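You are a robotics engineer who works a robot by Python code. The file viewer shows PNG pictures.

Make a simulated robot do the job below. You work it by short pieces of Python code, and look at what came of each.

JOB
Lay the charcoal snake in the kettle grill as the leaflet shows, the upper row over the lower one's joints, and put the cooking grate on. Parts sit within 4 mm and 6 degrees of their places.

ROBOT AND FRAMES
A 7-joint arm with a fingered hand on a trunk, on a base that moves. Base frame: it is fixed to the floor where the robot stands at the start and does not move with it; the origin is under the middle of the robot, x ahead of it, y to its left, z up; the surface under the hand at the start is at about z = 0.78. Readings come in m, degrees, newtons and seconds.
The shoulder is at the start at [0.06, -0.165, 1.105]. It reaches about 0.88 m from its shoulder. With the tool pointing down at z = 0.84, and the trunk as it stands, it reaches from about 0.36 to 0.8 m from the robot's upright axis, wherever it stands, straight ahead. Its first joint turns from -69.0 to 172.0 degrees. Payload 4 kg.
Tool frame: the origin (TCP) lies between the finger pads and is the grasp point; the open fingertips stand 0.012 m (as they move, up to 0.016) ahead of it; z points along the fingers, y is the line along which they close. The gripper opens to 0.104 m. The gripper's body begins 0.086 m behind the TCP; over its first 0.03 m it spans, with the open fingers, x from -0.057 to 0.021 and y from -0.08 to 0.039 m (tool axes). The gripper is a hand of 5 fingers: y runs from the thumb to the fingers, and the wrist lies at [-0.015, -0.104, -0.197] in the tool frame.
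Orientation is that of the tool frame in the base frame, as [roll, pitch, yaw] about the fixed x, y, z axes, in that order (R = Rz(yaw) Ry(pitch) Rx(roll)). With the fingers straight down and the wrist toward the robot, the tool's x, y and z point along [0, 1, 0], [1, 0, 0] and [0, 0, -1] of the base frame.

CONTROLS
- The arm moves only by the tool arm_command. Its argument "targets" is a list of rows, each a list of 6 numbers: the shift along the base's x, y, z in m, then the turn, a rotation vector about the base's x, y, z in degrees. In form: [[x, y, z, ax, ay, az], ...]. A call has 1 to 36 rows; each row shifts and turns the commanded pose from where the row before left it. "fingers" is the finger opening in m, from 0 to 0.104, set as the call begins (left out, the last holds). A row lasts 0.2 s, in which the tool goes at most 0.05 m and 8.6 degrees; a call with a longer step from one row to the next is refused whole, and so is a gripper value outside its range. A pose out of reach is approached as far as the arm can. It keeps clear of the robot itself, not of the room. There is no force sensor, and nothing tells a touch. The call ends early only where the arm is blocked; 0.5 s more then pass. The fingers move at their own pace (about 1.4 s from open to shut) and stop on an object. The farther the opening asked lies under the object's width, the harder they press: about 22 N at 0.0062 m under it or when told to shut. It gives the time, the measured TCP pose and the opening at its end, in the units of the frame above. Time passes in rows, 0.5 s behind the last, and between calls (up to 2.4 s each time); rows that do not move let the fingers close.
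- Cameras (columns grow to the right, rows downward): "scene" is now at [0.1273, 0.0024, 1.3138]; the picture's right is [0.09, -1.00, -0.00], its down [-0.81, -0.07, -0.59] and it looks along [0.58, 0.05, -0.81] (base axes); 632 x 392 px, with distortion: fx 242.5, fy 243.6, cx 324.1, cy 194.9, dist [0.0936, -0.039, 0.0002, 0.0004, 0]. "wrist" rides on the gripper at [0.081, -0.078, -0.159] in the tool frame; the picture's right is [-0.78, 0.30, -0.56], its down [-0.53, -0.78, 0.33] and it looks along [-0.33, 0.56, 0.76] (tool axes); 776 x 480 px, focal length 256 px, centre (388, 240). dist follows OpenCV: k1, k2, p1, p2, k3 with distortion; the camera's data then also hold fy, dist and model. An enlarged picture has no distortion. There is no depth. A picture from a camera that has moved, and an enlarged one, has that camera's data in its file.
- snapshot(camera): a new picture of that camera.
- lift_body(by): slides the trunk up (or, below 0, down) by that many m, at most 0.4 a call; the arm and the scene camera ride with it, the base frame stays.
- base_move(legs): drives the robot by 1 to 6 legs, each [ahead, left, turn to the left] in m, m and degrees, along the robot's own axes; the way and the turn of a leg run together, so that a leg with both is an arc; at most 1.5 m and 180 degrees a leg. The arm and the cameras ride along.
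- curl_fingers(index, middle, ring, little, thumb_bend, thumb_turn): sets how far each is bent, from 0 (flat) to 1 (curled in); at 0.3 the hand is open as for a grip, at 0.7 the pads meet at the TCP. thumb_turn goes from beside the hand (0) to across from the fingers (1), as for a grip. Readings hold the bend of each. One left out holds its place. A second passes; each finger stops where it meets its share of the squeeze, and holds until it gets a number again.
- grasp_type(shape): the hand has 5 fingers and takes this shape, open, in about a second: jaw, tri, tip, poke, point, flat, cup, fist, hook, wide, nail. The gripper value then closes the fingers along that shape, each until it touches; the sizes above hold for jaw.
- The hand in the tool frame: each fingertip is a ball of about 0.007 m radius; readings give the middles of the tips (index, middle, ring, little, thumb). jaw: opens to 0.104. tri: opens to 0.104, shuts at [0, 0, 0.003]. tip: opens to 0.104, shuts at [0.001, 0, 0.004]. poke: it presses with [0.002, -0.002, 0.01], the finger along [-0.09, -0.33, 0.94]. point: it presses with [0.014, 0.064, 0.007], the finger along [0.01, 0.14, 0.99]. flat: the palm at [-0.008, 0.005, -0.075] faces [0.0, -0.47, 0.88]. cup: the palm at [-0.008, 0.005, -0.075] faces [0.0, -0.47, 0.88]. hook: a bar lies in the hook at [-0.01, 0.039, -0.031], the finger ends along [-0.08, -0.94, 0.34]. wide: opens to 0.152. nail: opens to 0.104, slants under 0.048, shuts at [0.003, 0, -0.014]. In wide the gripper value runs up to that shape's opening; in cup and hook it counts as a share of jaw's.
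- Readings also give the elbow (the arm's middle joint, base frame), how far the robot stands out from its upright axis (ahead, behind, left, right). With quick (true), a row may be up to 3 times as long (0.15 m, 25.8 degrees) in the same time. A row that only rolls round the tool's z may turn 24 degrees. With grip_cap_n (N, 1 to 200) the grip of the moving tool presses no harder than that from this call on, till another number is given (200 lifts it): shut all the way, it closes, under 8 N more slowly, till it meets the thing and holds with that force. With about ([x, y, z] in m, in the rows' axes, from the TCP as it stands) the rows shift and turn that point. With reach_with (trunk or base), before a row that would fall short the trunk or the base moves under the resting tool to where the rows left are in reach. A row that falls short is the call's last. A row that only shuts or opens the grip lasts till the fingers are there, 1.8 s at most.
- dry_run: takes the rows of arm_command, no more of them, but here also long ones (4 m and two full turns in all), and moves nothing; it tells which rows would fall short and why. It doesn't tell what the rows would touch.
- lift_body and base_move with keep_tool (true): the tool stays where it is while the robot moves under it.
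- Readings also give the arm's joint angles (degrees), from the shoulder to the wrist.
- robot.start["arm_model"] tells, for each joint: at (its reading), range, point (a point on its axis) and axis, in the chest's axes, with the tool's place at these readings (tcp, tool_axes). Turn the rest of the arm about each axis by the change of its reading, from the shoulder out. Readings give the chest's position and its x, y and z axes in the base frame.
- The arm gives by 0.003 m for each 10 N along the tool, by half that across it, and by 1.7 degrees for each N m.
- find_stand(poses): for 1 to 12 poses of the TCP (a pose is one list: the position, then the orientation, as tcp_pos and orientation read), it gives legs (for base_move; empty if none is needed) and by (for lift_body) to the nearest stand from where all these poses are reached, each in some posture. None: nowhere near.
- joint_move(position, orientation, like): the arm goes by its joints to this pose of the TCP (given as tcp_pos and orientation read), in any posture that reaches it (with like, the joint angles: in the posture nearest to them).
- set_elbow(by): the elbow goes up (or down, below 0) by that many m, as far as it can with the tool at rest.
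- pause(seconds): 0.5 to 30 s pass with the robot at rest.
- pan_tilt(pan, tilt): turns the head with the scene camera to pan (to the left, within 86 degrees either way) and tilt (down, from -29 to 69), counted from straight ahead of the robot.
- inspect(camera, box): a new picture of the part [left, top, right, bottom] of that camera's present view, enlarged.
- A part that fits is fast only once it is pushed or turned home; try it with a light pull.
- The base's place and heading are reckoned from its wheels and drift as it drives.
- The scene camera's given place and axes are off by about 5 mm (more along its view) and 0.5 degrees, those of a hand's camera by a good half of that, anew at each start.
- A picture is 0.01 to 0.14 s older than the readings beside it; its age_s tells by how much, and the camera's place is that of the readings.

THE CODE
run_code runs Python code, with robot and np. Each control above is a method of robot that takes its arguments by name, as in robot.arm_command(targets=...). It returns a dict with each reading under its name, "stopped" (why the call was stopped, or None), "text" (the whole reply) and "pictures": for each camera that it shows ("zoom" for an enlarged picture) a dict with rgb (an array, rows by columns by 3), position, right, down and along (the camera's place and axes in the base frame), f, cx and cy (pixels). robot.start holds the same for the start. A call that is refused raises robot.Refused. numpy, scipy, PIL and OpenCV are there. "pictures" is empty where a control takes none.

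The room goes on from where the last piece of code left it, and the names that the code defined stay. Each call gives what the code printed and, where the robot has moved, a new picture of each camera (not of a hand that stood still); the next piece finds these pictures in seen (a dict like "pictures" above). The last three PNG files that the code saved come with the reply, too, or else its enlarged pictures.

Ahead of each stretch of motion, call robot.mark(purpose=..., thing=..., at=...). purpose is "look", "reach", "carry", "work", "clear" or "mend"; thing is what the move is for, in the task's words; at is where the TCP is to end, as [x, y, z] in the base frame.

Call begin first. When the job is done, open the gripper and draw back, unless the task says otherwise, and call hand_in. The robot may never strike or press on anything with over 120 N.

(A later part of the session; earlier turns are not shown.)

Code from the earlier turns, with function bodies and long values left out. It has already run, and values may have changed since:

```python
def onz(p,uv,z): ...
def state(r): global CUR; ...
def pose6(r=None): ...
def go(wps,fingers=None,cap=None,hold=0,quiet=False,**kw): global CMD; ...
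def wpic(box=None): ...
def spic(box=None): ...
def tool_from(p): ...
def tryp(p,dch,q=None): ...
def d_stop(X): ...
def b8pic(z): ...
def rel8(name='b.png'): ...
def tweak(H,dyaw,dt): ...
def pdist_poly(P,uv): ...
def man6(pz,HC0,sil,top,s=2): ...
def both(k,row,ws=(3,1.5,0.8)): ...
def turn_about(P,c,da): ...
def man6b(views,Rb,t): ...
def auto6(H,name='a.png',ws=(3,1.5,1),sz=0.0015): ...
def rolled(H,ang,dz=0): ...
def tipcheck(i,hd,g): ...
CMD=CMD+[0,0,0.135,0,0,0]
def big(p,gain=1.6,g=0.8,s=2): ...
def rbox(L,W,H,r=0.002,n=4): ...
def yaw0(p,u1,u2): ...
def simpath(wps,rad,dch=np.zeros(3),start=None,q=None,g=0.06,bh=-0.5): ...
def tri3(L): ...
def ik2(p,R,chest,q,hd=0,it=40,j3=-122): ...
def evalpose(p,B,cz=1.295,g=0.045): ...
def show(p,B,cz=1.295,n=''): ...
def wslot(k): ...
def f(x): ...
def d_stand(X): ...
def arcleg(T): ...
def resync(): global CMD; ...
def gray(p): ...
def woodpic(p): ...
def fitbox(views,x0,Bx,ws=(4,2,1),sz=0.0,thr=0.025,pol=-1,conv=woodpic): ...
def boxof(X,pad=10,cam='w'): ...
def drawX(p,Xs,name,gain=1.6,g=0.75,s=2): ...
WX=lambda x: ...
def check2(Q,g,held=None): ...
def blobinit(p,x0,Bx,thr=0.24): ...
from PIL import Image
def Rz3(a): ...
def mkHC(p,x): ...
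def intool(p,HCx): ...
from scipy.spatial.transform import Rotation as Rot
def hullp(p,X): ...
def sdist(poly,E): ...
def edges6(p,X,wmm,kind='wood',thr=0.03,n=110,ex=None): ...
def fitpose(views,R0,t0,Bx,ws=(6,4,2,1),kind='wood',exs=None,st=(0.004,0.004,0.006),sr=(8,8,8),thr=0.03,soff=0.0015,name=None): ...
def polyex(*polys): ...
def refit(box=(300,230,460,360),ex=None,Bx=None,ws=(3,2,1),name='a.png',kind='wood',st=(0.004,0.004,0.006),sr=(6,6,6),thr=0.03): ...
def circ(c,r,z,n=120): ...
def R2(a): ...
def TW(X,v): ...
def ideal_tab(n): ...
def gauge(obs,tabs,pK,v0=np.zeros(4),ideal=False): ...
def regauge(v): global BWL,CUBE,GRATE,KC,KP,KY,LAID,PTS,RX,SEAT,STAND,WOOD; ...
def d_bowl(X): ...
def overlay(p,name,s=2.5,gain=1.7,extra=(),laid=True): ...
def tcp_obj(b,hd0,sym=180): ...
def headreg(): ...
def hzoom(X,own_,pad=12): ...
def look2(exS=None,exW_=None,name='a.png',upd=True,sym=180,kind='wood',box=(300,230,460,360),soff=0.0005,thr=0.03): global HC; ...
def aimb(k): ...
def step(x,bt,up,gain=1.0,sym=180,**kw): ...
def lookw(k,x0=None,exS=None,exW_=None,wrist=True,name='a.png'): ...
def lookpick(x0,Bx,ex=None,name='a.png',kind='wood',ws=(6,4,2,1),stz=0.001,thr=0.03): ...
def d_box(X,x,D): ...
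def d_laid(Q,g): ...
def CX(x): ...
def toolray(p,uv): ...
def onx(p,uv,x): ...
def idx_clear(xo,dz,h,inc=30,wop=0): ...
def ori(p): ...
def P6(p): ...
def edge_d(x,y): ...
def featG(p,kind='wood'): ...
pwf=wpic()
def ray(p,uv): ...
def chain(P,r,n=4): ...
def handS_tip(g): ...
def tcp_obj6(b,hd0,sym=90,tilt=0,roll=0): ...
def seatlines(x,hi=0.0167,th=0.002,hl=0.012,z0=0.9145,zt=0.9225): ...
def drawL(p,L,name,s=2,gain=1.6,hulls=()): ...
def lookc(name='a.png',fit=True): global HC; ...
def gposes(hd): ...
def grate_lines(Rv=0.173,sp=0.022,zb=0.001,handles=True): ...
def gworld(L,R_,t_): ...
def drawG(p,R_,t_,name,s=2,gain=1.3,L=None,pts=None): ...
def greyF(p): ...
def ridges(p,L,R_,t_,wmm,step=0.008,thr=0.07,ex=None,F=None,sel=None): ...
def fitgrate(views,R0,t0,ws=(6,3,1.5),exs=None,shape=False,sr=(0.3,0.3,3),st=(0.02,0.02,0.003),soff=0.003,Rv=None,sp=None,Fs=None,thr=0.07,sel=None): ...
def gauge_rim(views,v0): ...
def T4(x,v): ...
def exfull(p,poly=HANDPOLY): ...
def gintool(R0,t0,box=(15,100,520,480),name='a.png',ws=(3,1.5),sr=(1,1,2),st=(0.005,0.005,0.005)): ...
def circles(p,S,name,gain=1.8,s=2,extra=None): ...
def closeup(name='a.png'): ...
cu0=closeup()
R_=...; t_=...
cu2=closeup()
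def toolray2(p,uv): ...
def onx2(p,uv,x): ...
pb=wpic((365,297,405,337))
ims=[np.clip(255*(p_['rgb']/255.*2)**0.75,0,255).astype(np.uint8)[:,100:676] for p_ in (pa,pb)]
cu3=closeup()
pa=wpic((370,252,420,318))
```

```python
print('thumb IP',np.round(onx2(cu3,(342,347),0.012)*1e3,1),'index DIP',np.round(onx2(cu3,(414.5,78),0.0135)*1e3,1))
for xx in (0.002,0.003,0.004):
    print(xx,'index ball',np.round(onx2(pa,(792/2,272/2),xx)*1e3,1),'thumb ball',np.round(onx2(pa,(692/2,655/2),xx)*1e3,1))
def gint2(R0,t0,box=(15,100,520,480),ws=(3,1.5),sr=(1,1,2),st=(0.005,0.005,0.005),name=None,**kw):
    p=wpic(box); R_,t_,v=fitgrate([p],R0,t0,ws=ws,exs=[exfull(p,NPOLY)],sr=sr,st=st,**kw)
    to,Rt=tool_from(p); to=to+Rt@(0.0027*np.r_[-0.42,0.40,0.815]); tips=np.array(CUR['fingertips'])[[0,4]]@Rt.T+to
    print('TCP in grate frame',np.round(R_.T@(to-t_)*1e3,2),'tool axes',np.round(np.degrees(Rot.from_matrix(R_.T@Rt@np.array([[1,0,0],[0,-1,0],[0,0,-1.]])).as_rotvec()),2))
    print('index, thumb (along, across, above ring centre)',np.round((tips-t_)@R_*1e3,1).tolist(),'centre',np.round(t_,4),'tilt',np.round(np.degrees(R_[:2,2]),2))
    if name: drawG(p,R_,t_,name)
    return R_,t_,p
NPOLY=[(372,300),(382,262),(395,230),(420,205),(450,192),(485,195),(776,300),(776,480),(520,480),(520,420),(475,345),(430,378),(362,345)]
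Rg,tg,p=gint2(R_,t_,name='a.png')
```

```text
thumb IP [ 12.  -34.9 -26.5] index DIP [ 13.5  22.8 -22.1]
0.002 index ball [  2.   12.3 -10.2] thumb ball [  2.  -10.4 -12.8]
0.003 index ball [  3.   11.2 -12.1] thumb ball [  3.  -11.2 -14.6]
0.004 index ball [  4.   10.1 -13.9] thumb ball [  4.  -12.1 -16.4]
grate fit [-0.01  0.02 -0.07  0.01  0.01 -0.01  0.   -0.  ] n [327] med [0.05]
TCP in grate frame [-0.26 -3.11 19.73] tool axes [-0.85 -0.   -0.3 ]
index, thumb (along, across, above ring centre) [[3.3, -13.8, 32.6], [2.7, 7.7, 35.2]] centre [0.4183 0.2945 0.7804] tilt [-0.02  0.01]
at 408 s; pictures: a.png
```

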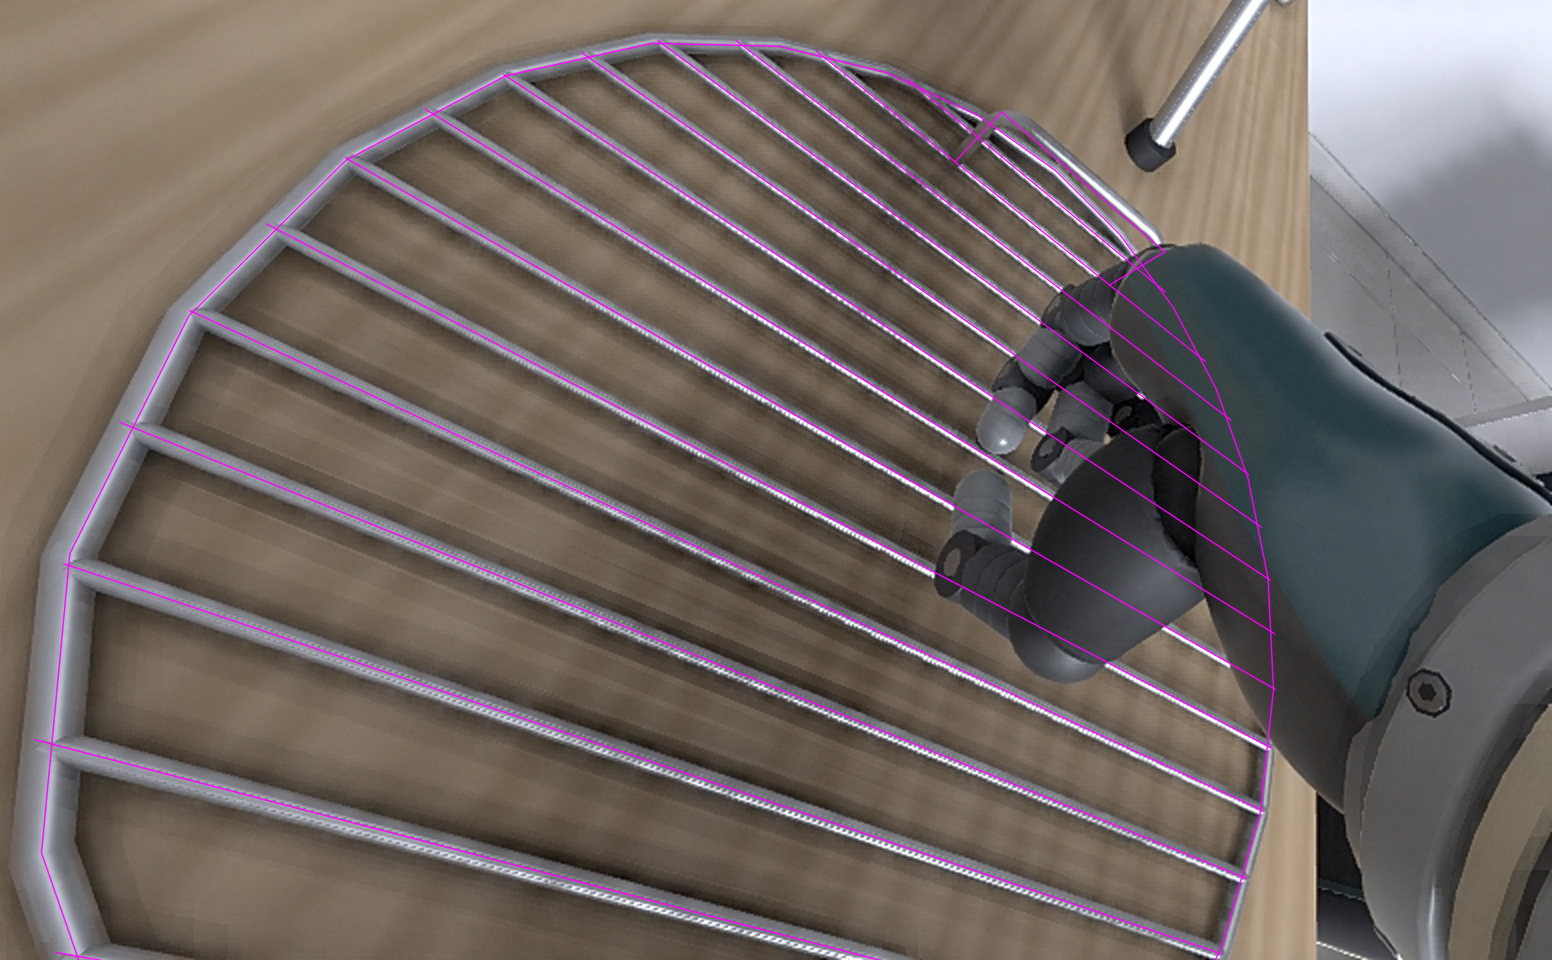

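```python
t=CMD.copy(); t[:3]+=Rg@np.r_[-0.003,0.0026,0]+[0,0,-0.0215]; t[3]+=0.3; t[4]=1.2
r=go([t],v=0.01,v0=0.008,v1=0.005)
Rg,tg,p=gint2(Rg,tg)
cu4=closeup()
```

```text
at [  0.4161   0.2934   0.7784 -80.0948   1.5     -0.2001] err mm [-0.5  0.8 -4.3] [ 0.1  0.3 -0.2] gap 0.0063 q [67.3, -1.8, -120.1, 71.2, -110.2, 94.7, -6.6] elb [0.3711, 0.1364, 1.1573] t 409.0
grate fit [ 0.92 -1.22 -0.3  -0.02 -0.04  0.01  0.   -0.  ] n [286] med [0.05]
TCP in grate frame [-3.7  -0.12 -2.77] tool axes [-1.37  0.12  0.14]
index, thumb (along, across, above ring centre) [[-0.1, -10.7, 10.2], [-1.5, 12.3, 11.8]] centre [0.4192 0.2933 0.7801] tilt [-0.06  0.03]
at 409 s; pictures: scene, wrist, a.png
```

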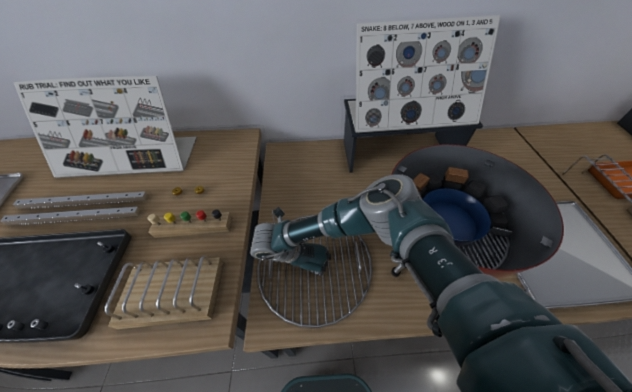

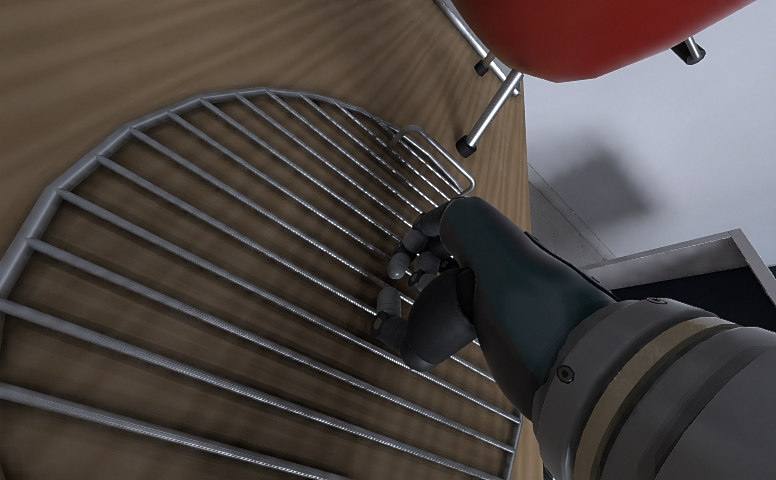

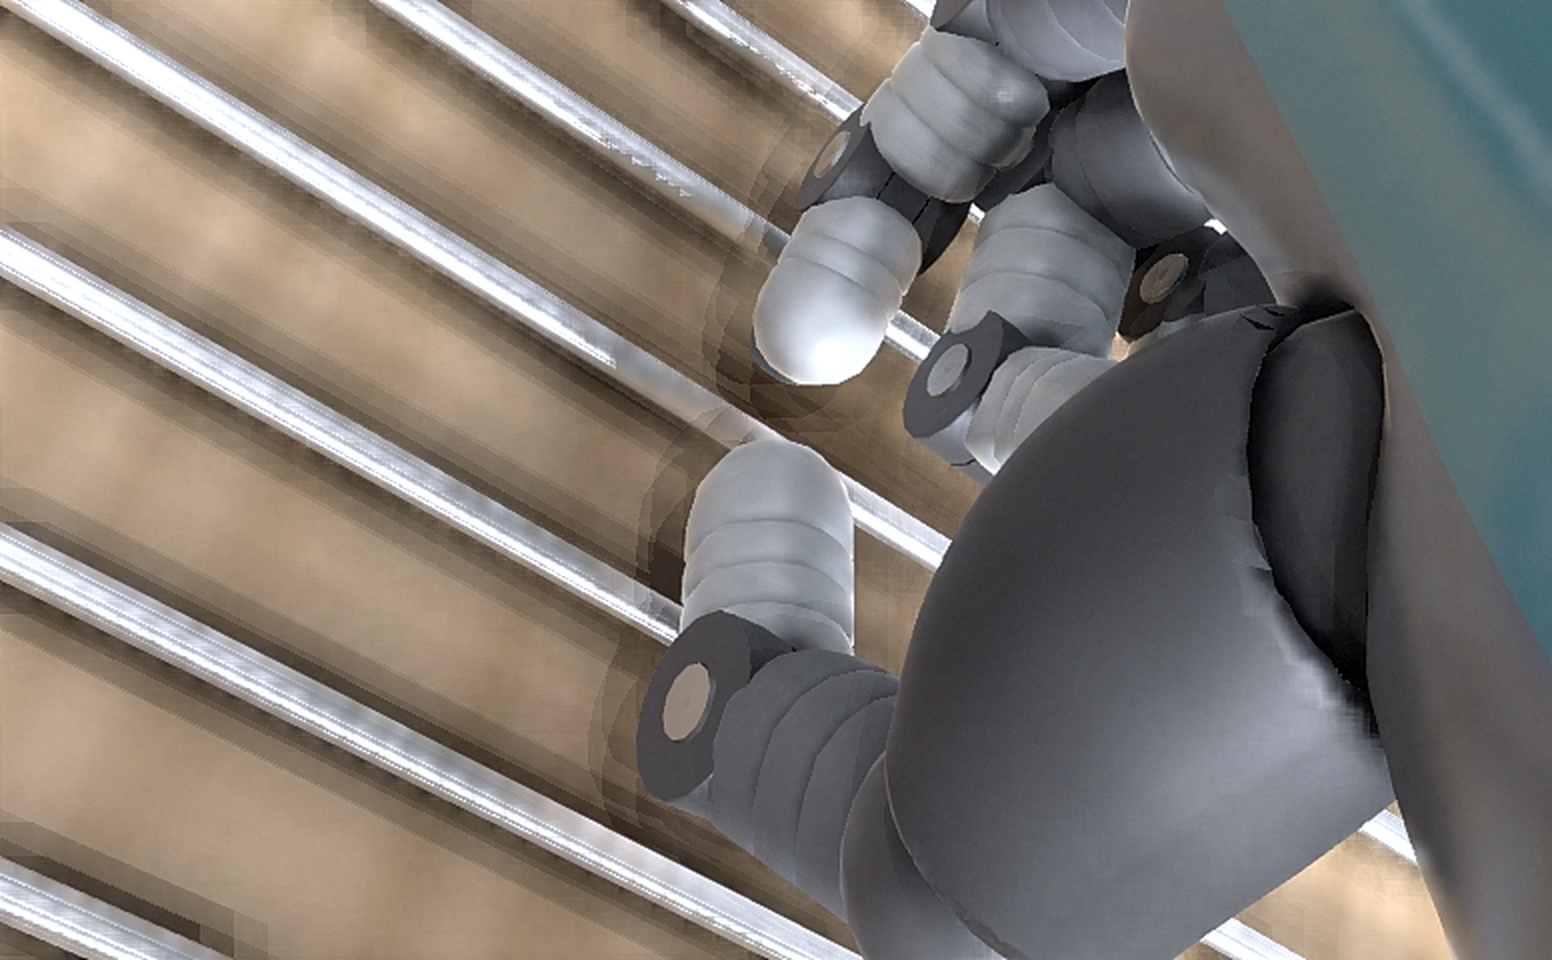

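```python
t=CMD.copy(); t[:3]+=Rg@np.r_[0.0008,-0.0012,0]+[0,0,-0.0085]
r=go([CMD+np.r_[(t-CMD)[:2],-0.003,0,0,0],t],rad=0.001,v=0.003,v0=0.003,v1=0.003)
Rg,tg,p=gint2(Rg,tg); print(CUR['fingertips'])
cu5=closeup()
```

```text
at [  0.4172   0.2942   0.7753 -80.0026   1.5      0.1   ] err mm [-0.4  2.6  1.1] [0.2 0.3 0.1] gap 0.0092 q [64.9, -1.0, -117.2, 70.0, -113.9, 96.2, -8.0] elb [0.3639, 0.1286, 1.1437] t 410.1
grate fit [ 1.17  0.23 -0.24 -0.02 -0.02  0.07  0.   -0.  ] n [275] med [0.04]
TCP in grate frame [-2.55 -0.82 -6.96] tool axes [-1.37 -0.07  0.23]
index, thumb (along, across, above ring centre) [[1.2, -11.9, 8.8], [-1.3, 10.4, 9.0]] centre [0.4204 0.2935 0.7799] tilt [-0.07  0.05]
[[0.0037, 0.0115, -0.0155], [-0.009, -0.0041, -0.0458], [-0.0247, -0.0062, -0.0558], [-0.0362, -0.008, -0.0615], [0.0013, -0.0108, -0.0162]]
at 410 s; pictures: scene, wrist, a.png
```

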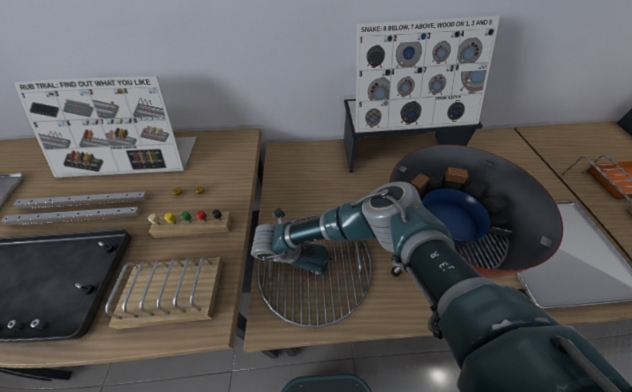

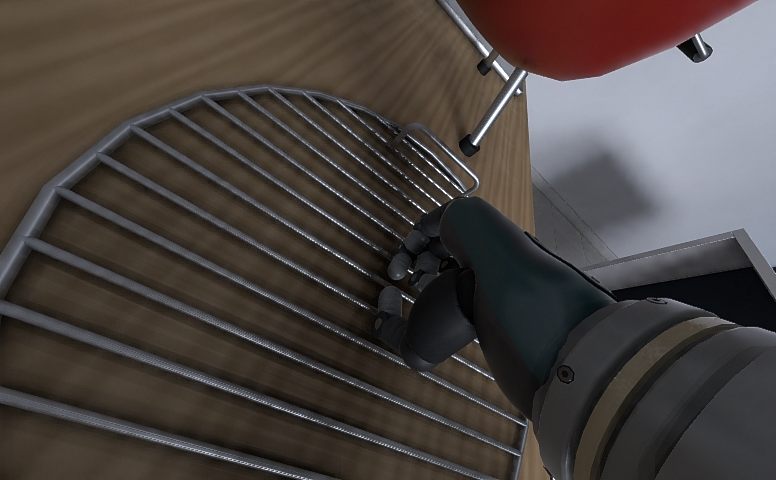

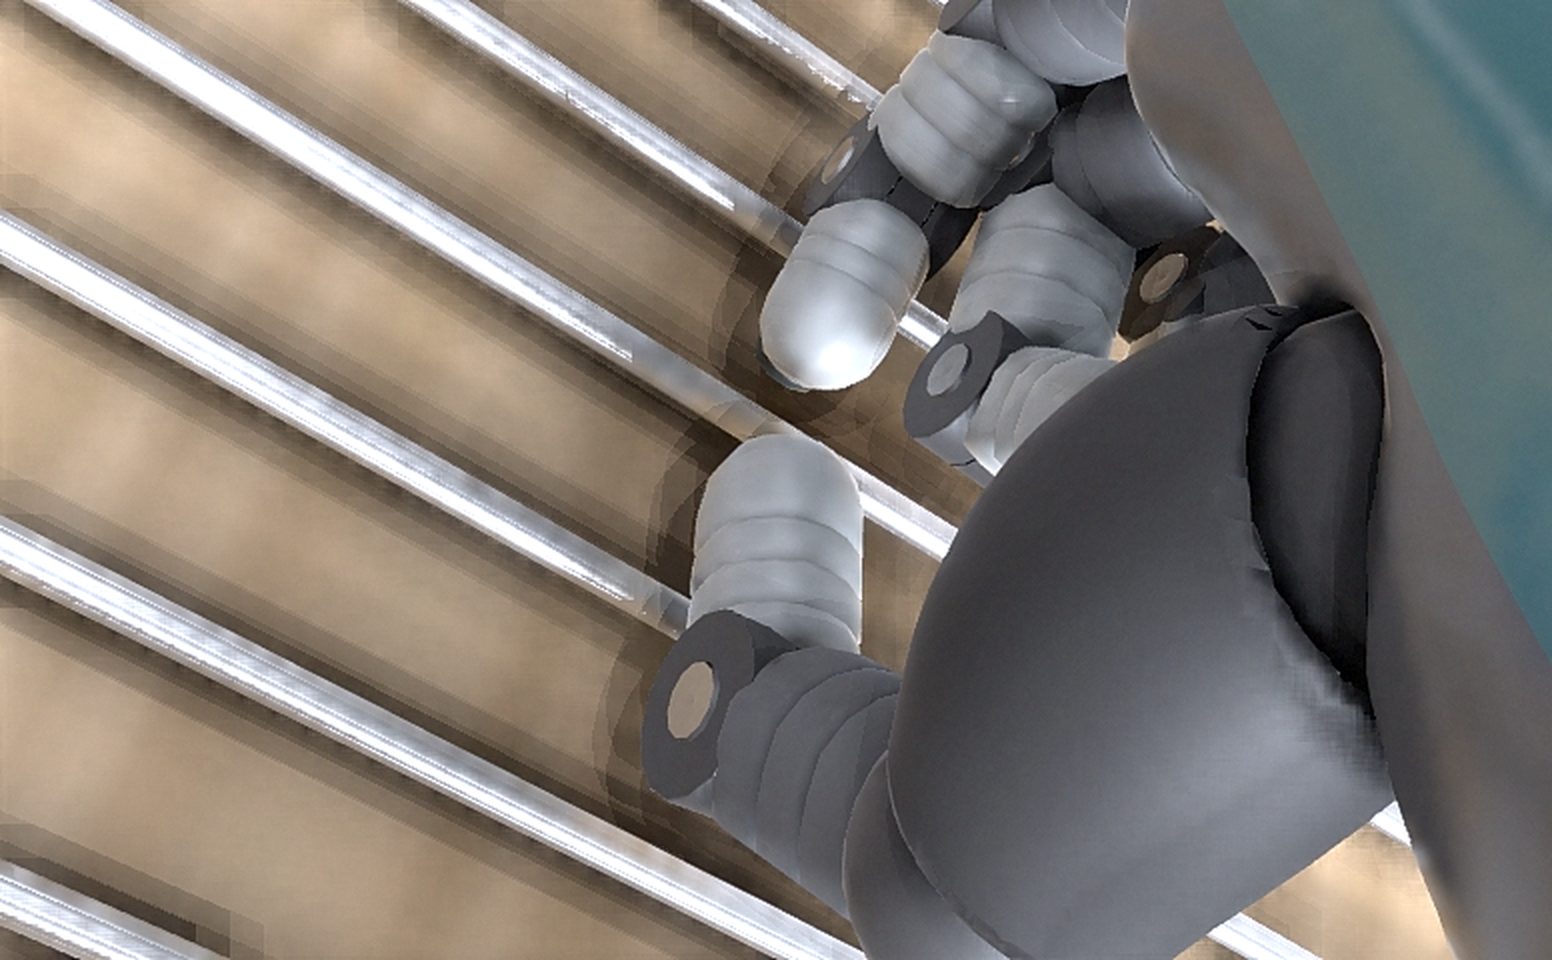

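```python
r=state(robot.arm_command(targets=[[0]*6]*4,fingers=0.0,grip_cap_n=200))
print(CUR['finger_gap'],CUR['fingertips'],CUR['bend'],pose6(CUR),CUR['clock'])
Rg,tg,p=gint2(Rg,tg)
cu6=closeup()
pa=wpic((370,252,420,318)); Image.fromarray(np.clip(255*(pa['rgb']/255.*2.5)**0.75,0,255).astype(np.uint8)).resize((1552,960),Image.LANCZOS).save('b.png')
```

```text
0.0001 [[0.0052, 0.003, -0.0168], [-0.0086, -0.0036, -0.0524], [-0.0251, -0.007, -0.0602], [-0.0361, -0.0068, -0.0663], [0.0029, -0.0067, -0.0154]] [0.78, 0.96, 0.98, 0.99, 0.5, 1.0] [  0.4164   0.2934   0.7759 -80.1052   1.5      0.2001] 411.4
grate fit [-1.24  0.47  0.58  0.    0.07 -0.05  0.   -0.  ] n [279] med [0.05]
TCP in grate frame [-3.69  0.1  -7.31] tool axes [-1.41 -0.13  0.14]
index, thumb (along, across, above ring centre) [[1.5, -2.5, 9.6], [-0.8, 7.2, 7.9]] centre [0.4191 0.294  0.7805] tilt [-0.    0.04]
at 411 s; pictures: scene, wrist, a.png, b.png
```

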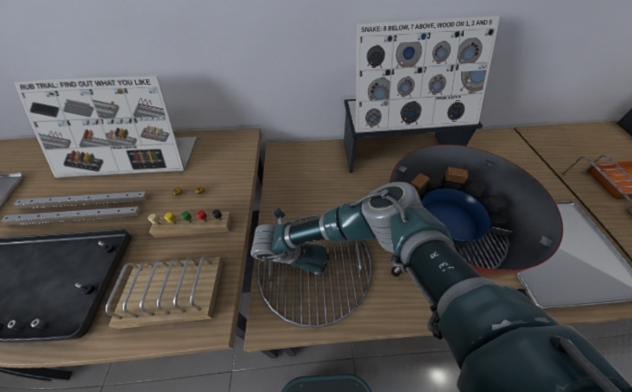

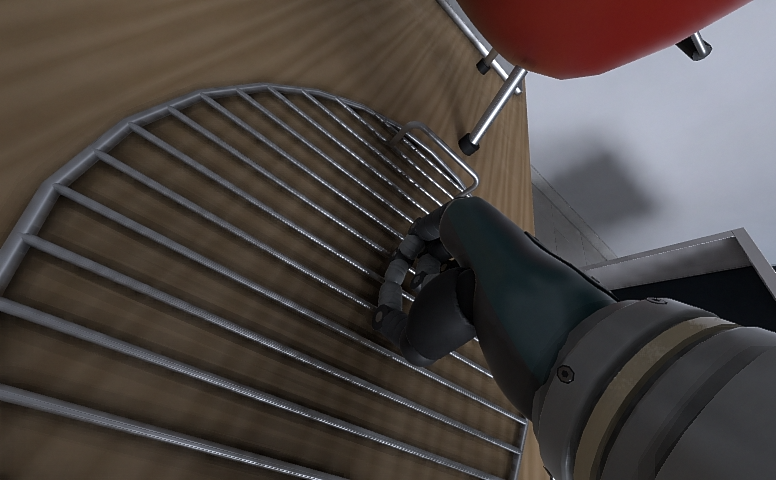

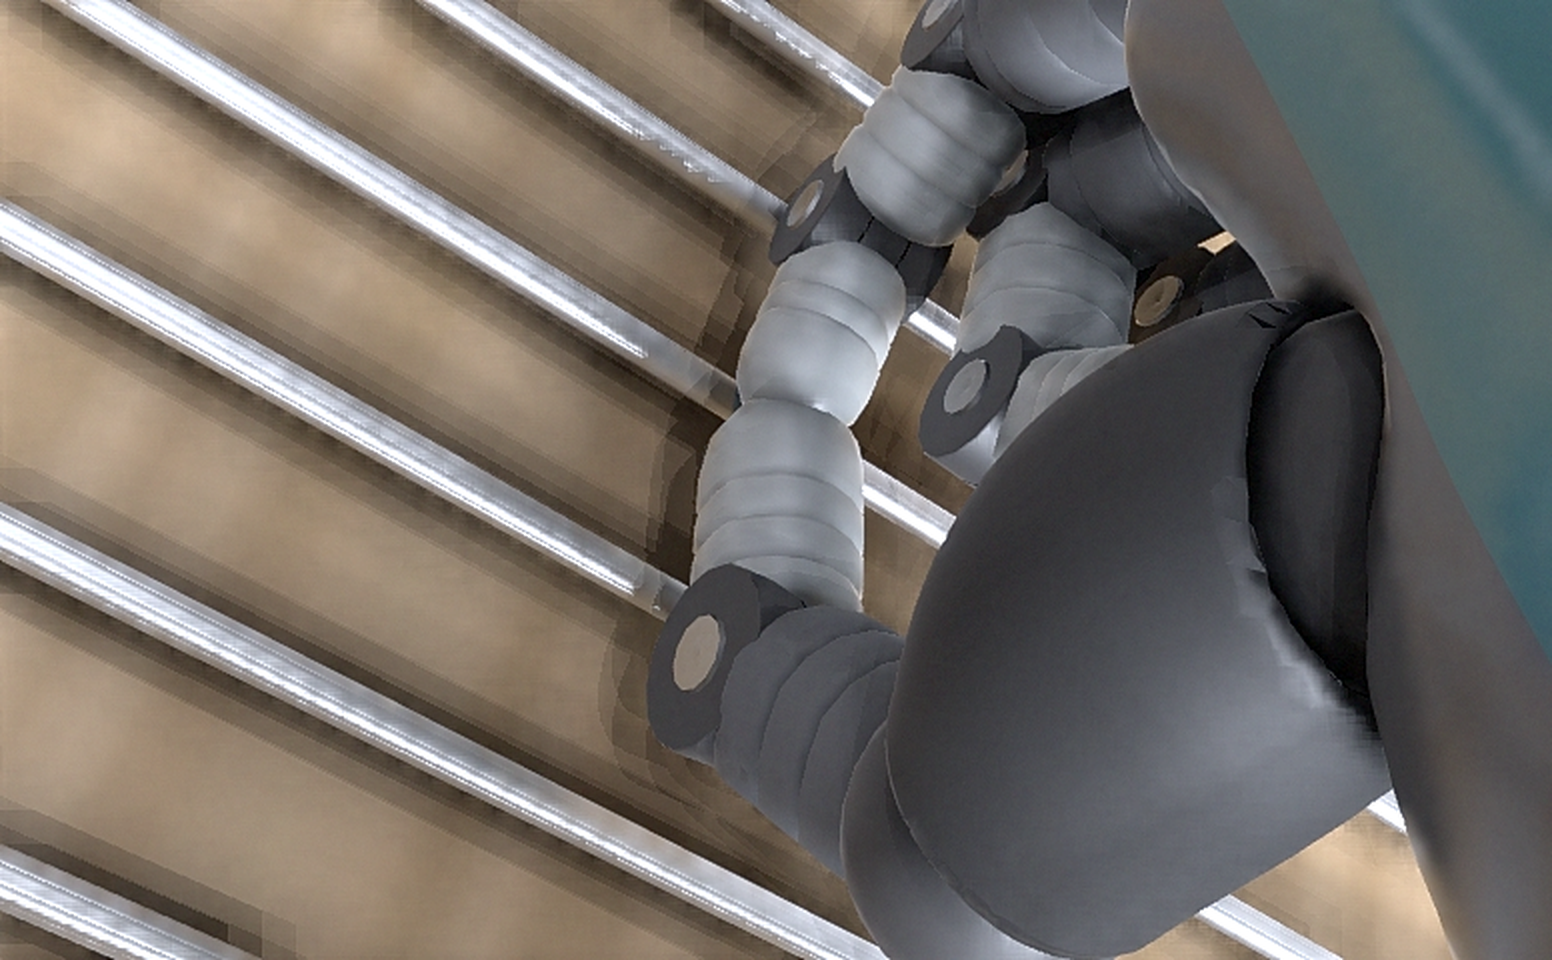

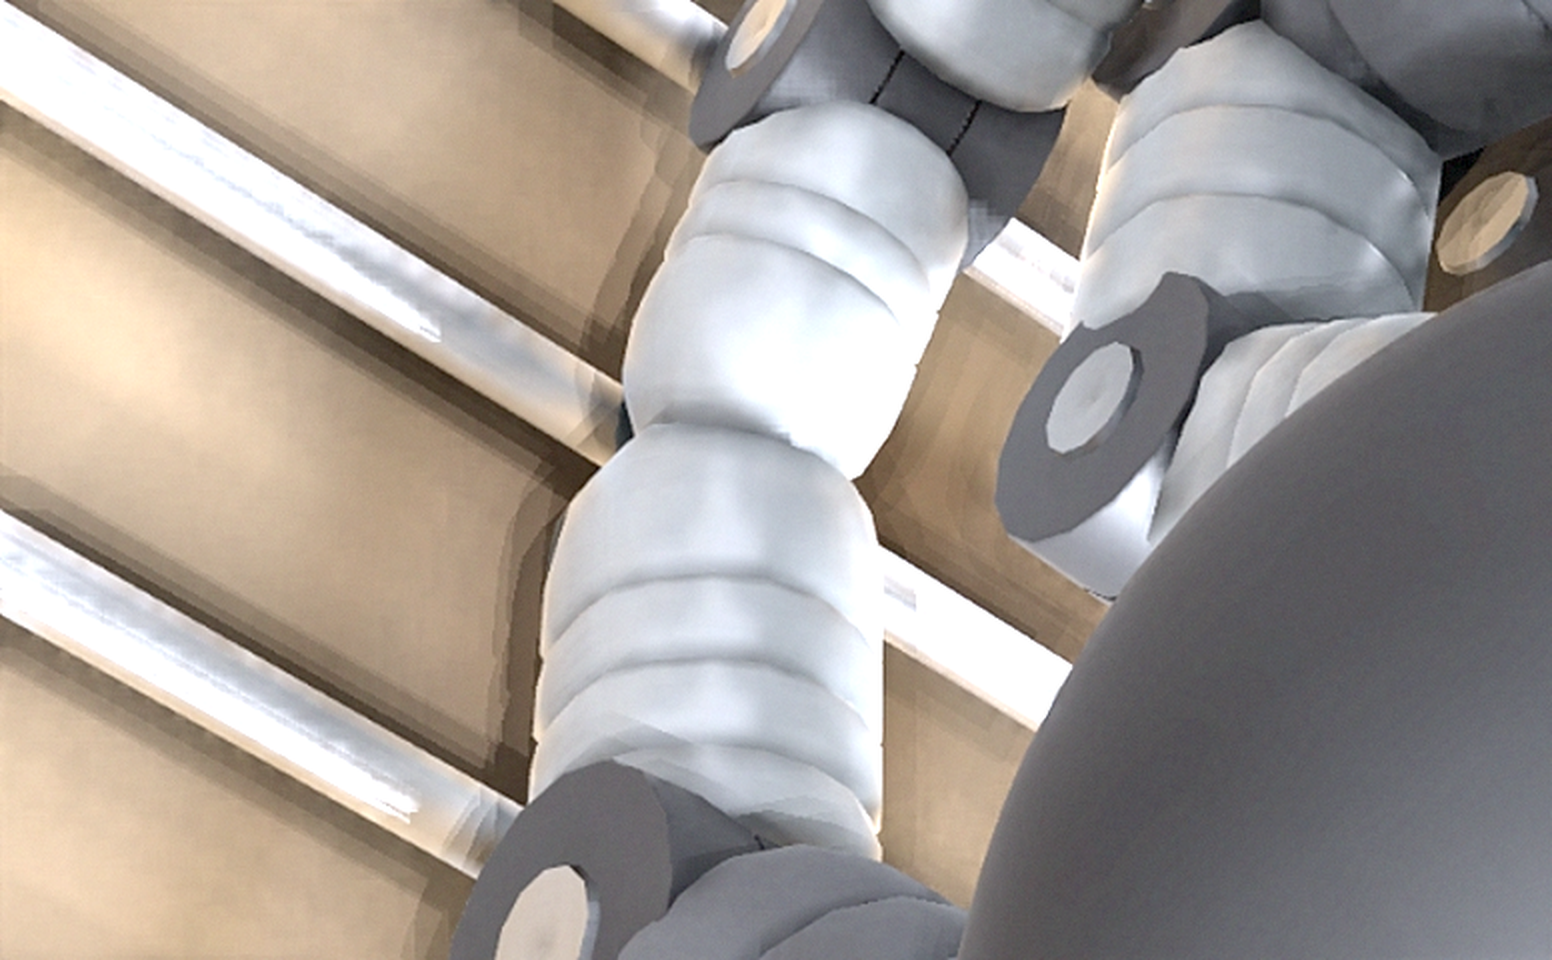

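```python
print('full opening: index DIP',np.round(onx2(pwf,(402.3,225.6),0.0105)*1e3,1),'tip (0,58.4,2.1); thumb IP',np.round(onx2(pwf,(361.8,356.6),0.0095)*1e3,1),'tip (0,-59.3,1.6)')
p0=spic()
print('foot',onz(p0,(395,272),0.785),'table gap',onz(p0,(252,250),0.778),onz(p0,(244,250),0.778))
pk=wpic((440,40,540,170)); Image.fromarray(np.clip(255*(pk['rgb']/255.*1.6)**0.8,0,255).astype(np.uint8)).resize((1552,960),Image.LANCZOS).save('a.png')
pk=wpic((385,105,490,210)); Image.fromarray(np.clip(255*(pk['rgb']/255.*1.6)**0.8,0,255).astype(np.uint8)).resize((1552,960),Image.LANCZOS).save('b.png')
```

```text
full opening: index DIP [ 10.5  51.4 -11.6] tip (0,58.4,2.1); thumb IP [  9.5 -53.8 -17.2] tip (0,-59.3,1.6)
foot [[0.4118 0.0511 0.785 ]] table gap [[0.4465 0.5011 0.778 ]] [[0.4446 0.5266 0.778 ]]
at 411 s; pictures: a.png, b.png
```

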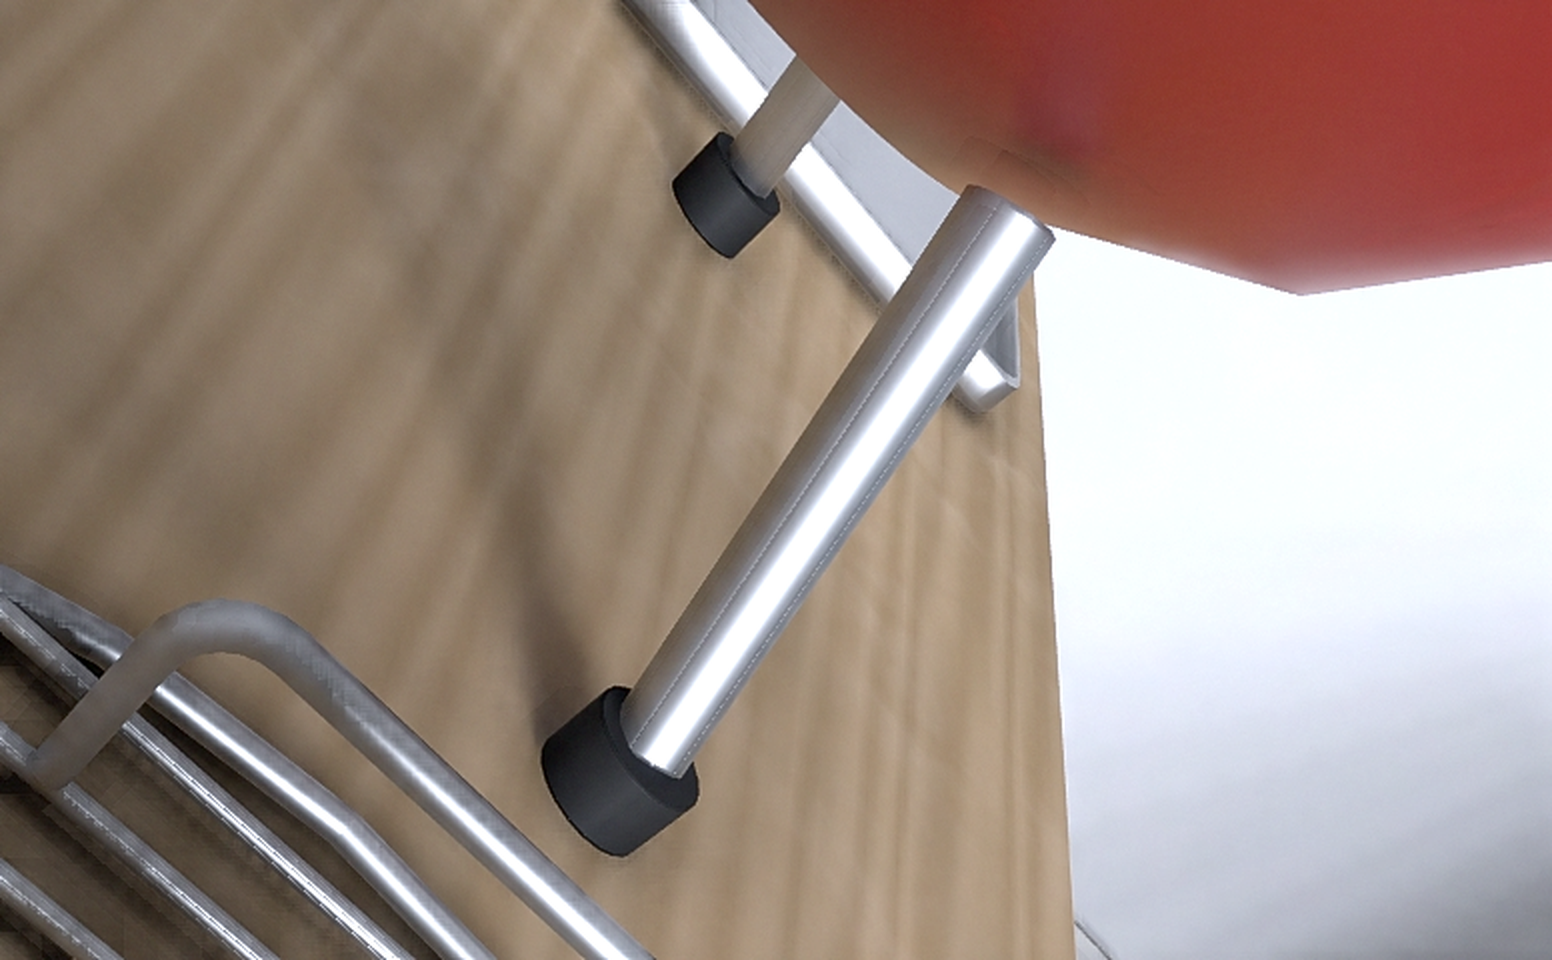

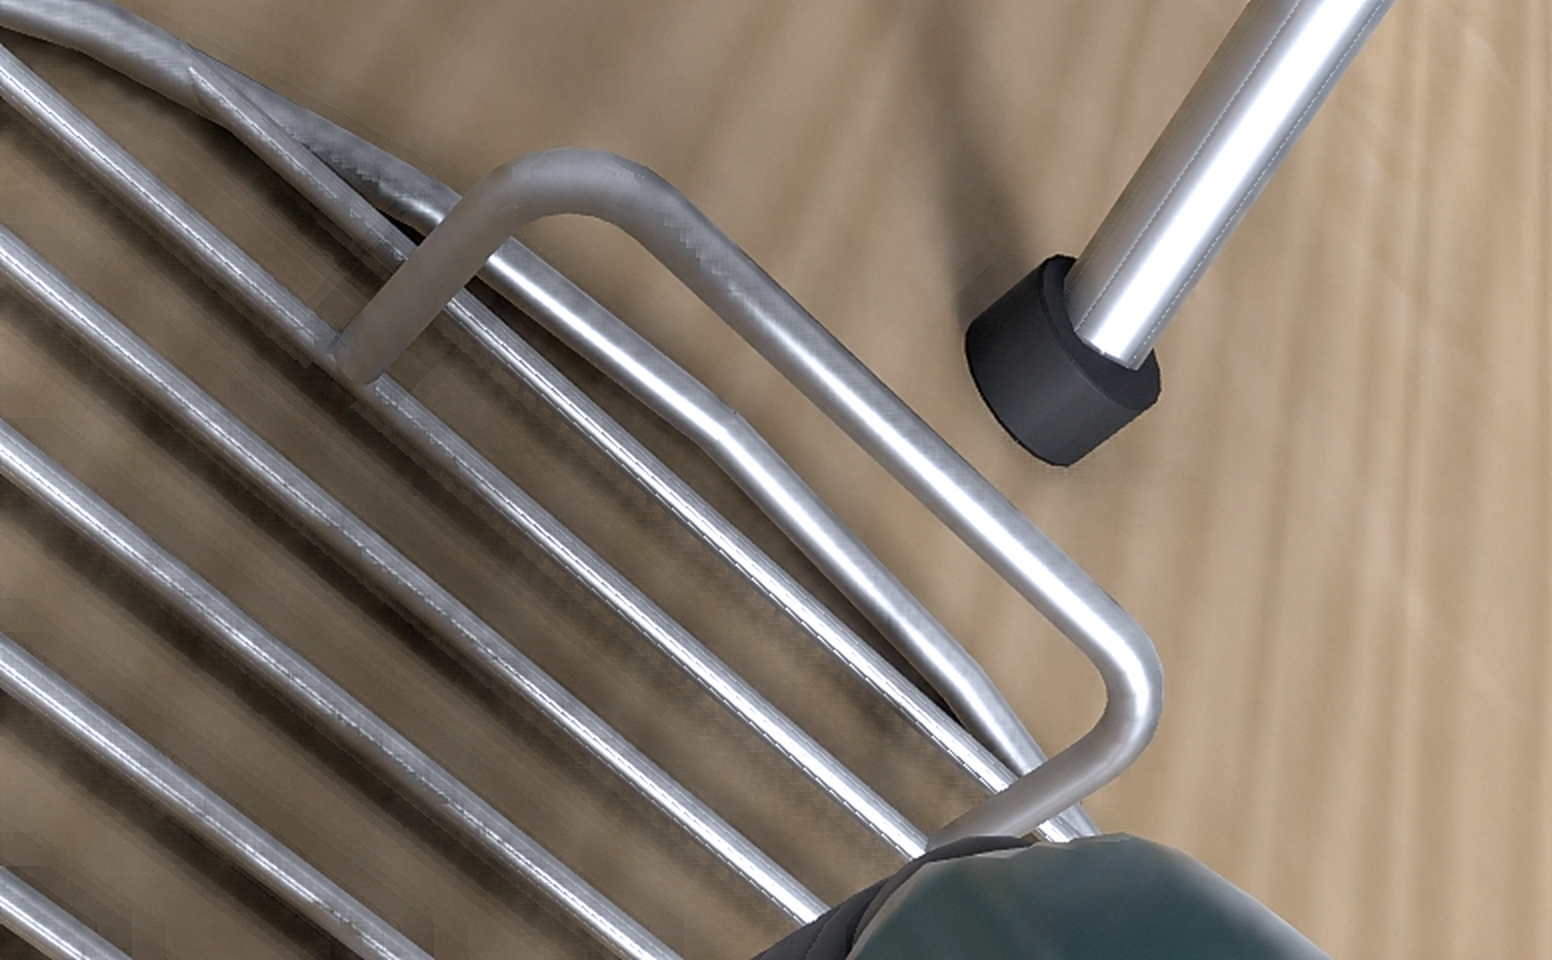

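```python
t=CMD.copy(); t[2]+=0.014
r=go([t],v=0.005,v0=0.004,v1=0.005)
print(CUR['finger_gap'],CUR['fingertips'])
Rg,tg,p=gint2(Rg,tg,ws=(5,3,1.5),sr=(3,3,2),st=(0.003,0.003,0.01))
cu7=closeup()
```

```text
at [  0.4169   0.2927   0.7863 -80.1976   1.4     -0.1   ] err mm [-0.7  1.1 -1.9] [ 0.   0.2 -0.1] gap 0.0001 q [65.3, 0.1, -115.6, 72.2, -114.3, 97.9, -7.6] elb [0.3689, 0.1226, 1.147] t 412.5
0.0001 [[0.0036, 0.0029, -0.0133], [-0.009, -0.0022, -0.0598], [-0.0253, -0.005, -0.065], [-0.037, -0.005, -0.07], [0.0033, -0.0045, -0.0144]]
grate fit [ 0.78 -0.33 -0.    0.07 -0.09  0.02  0.   -0.  ] n [301] med [0.04]
TCP in grate frame [-3.01 -1.63  3.16] tool axes [-1.33  0.14  0.12]
index, thumb (along, across, above ring centre) [[0.6, -4.2, 16.5], [0.3, 3.2, 17.4]] centre [0.4199 0.2936 0.7805] tilt [-0.09 -0.03]
at 413 s; pictures: scene, wrist, a.png
```

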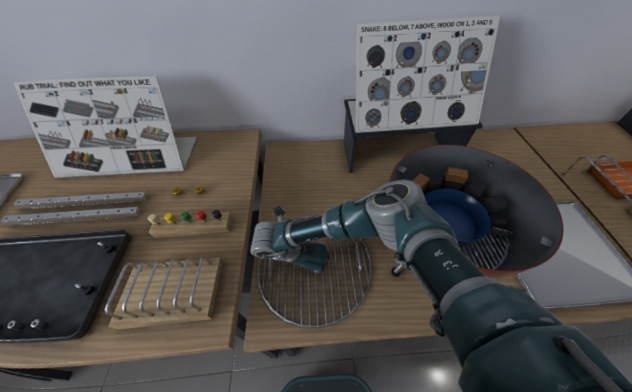

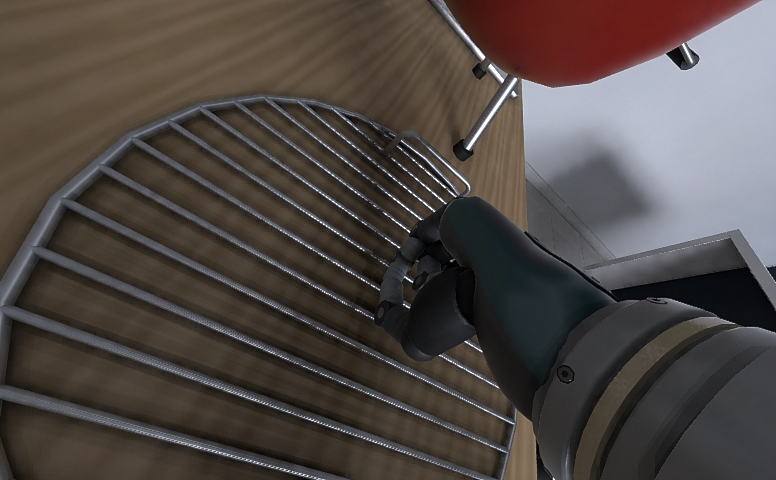

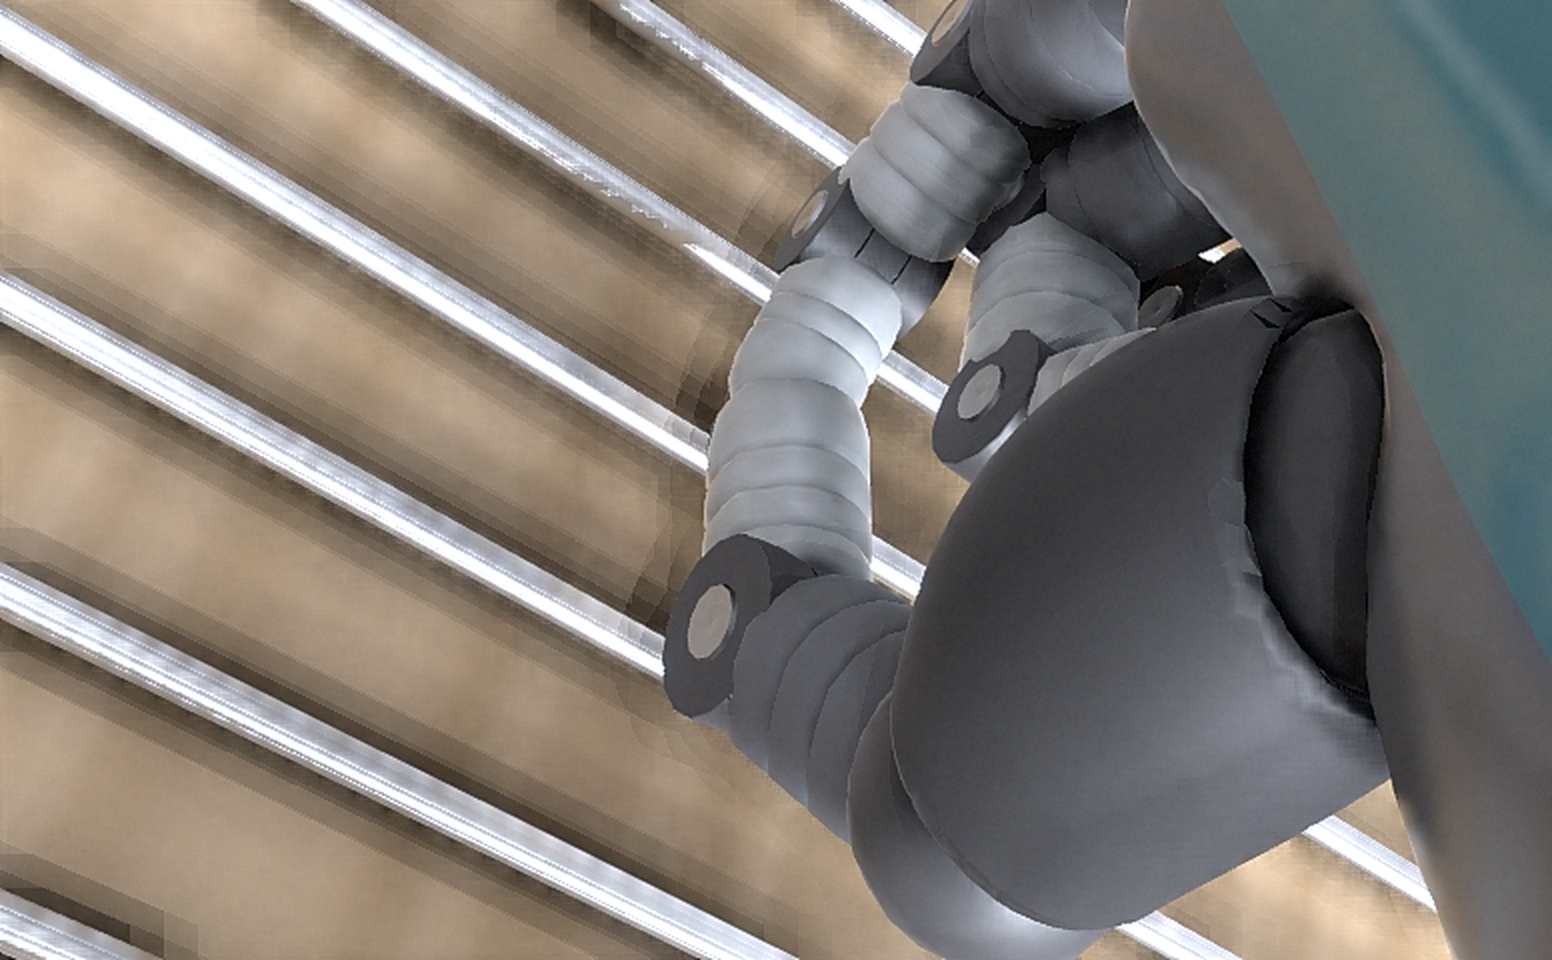

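```python
r1=robot.snapshot(camera='scene'); r2=robot.snapshot(camera='wrist')
Image.fromarray(r1['pictures']['scene']['rgb']).resize((1264,784),Image.LANCZOS).save('a.png')
Image.fromarray(r2['pictures']['wrist']['rgb']).resize((1552,960),Image.LANCZOS).save('b.png')
print(CUR['text'])
print(robot.start['text'][:3000])
```

```text
clock: 412.5
tcp_pos: [0.4169, 0.2927, 0.7863]
orientation: [178.6, 0.1, 9.8]
finger_gap: 0.0001
shape: nail
bend: [0.77, 1.0, 1.0, 1.0, 0.98, 1.0]
fingertips: [[0.0036, 0.0029, -0.0133], [-0.009, -0.0022, -0.0598], [-0.0253, -0.005, -0.065], [-0.037, -0.005, -0.07], [0.0033, -0.0045, -0.0144]]
joint angles: [65.3, 0.1, -115.6, 72.2, -114.3, 97.9, -7.6]
elbow: [0.3689, 0.1226, 1.147]
joints allow a turn about the tool's z of: [230.0, -100.0]
trunk travel left (down, up): [-0.792, 0.118]
robot x, y, heading: [-0.0174, 0.2179, 8.1]
stands out: [0.466, 0.24, 0.24, 0.24]
chest position: [-0.0124, 0.2172, 1.2979]
chest axes: [[0.9896, 0.1435, -0.0027], [-0.1435, 0.9896, 0.0007], [0.0027, -0.0003, 1.0]]
head pan, tilt: [-3.0, 51.9]
clock: 0.0
tcp_pos: [0.4269, -0.2403, 1.2031]
orientation: [-179.9, -0.2, 90.0]
finger_gap: 0.1035
shape: jaw
bend: [0.3, 0.3, 0.3, 0.3, 0.3, 0.97]
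fingertips: [[0.0061, 0.058, 0.0033], [-0.011, 0.0591, 0.0042], [-0.0277, 0.0588, 0.0002], [-0.0433, 0.0564, -0.0191], [0.0005, -0.0592, 0.002]]
joint angles: [105.3, 59.6, -47.8, 111.6, -92.2, 115.4, -132.6]
elbow: [0.2364, -0.4502, 1.1669]
trunk travel left (down, up): [-0.6, 0.31]
robot x, y, heading: [0.0033, -0.0002, -0.1]
stands out: [0.504, 0.24, 0.24, 0.534]
chest position: [0.0026, -0.0049, 1.1053]
chest axes: [[1.0, 0.0, -0.0019], [0.0, 1.0, 0.0032], [0.0019, -0.0032, 1.0]]
head pan, tilt: [5.0, 54.1]
at 416 s; pictures: a.png, b.png
```

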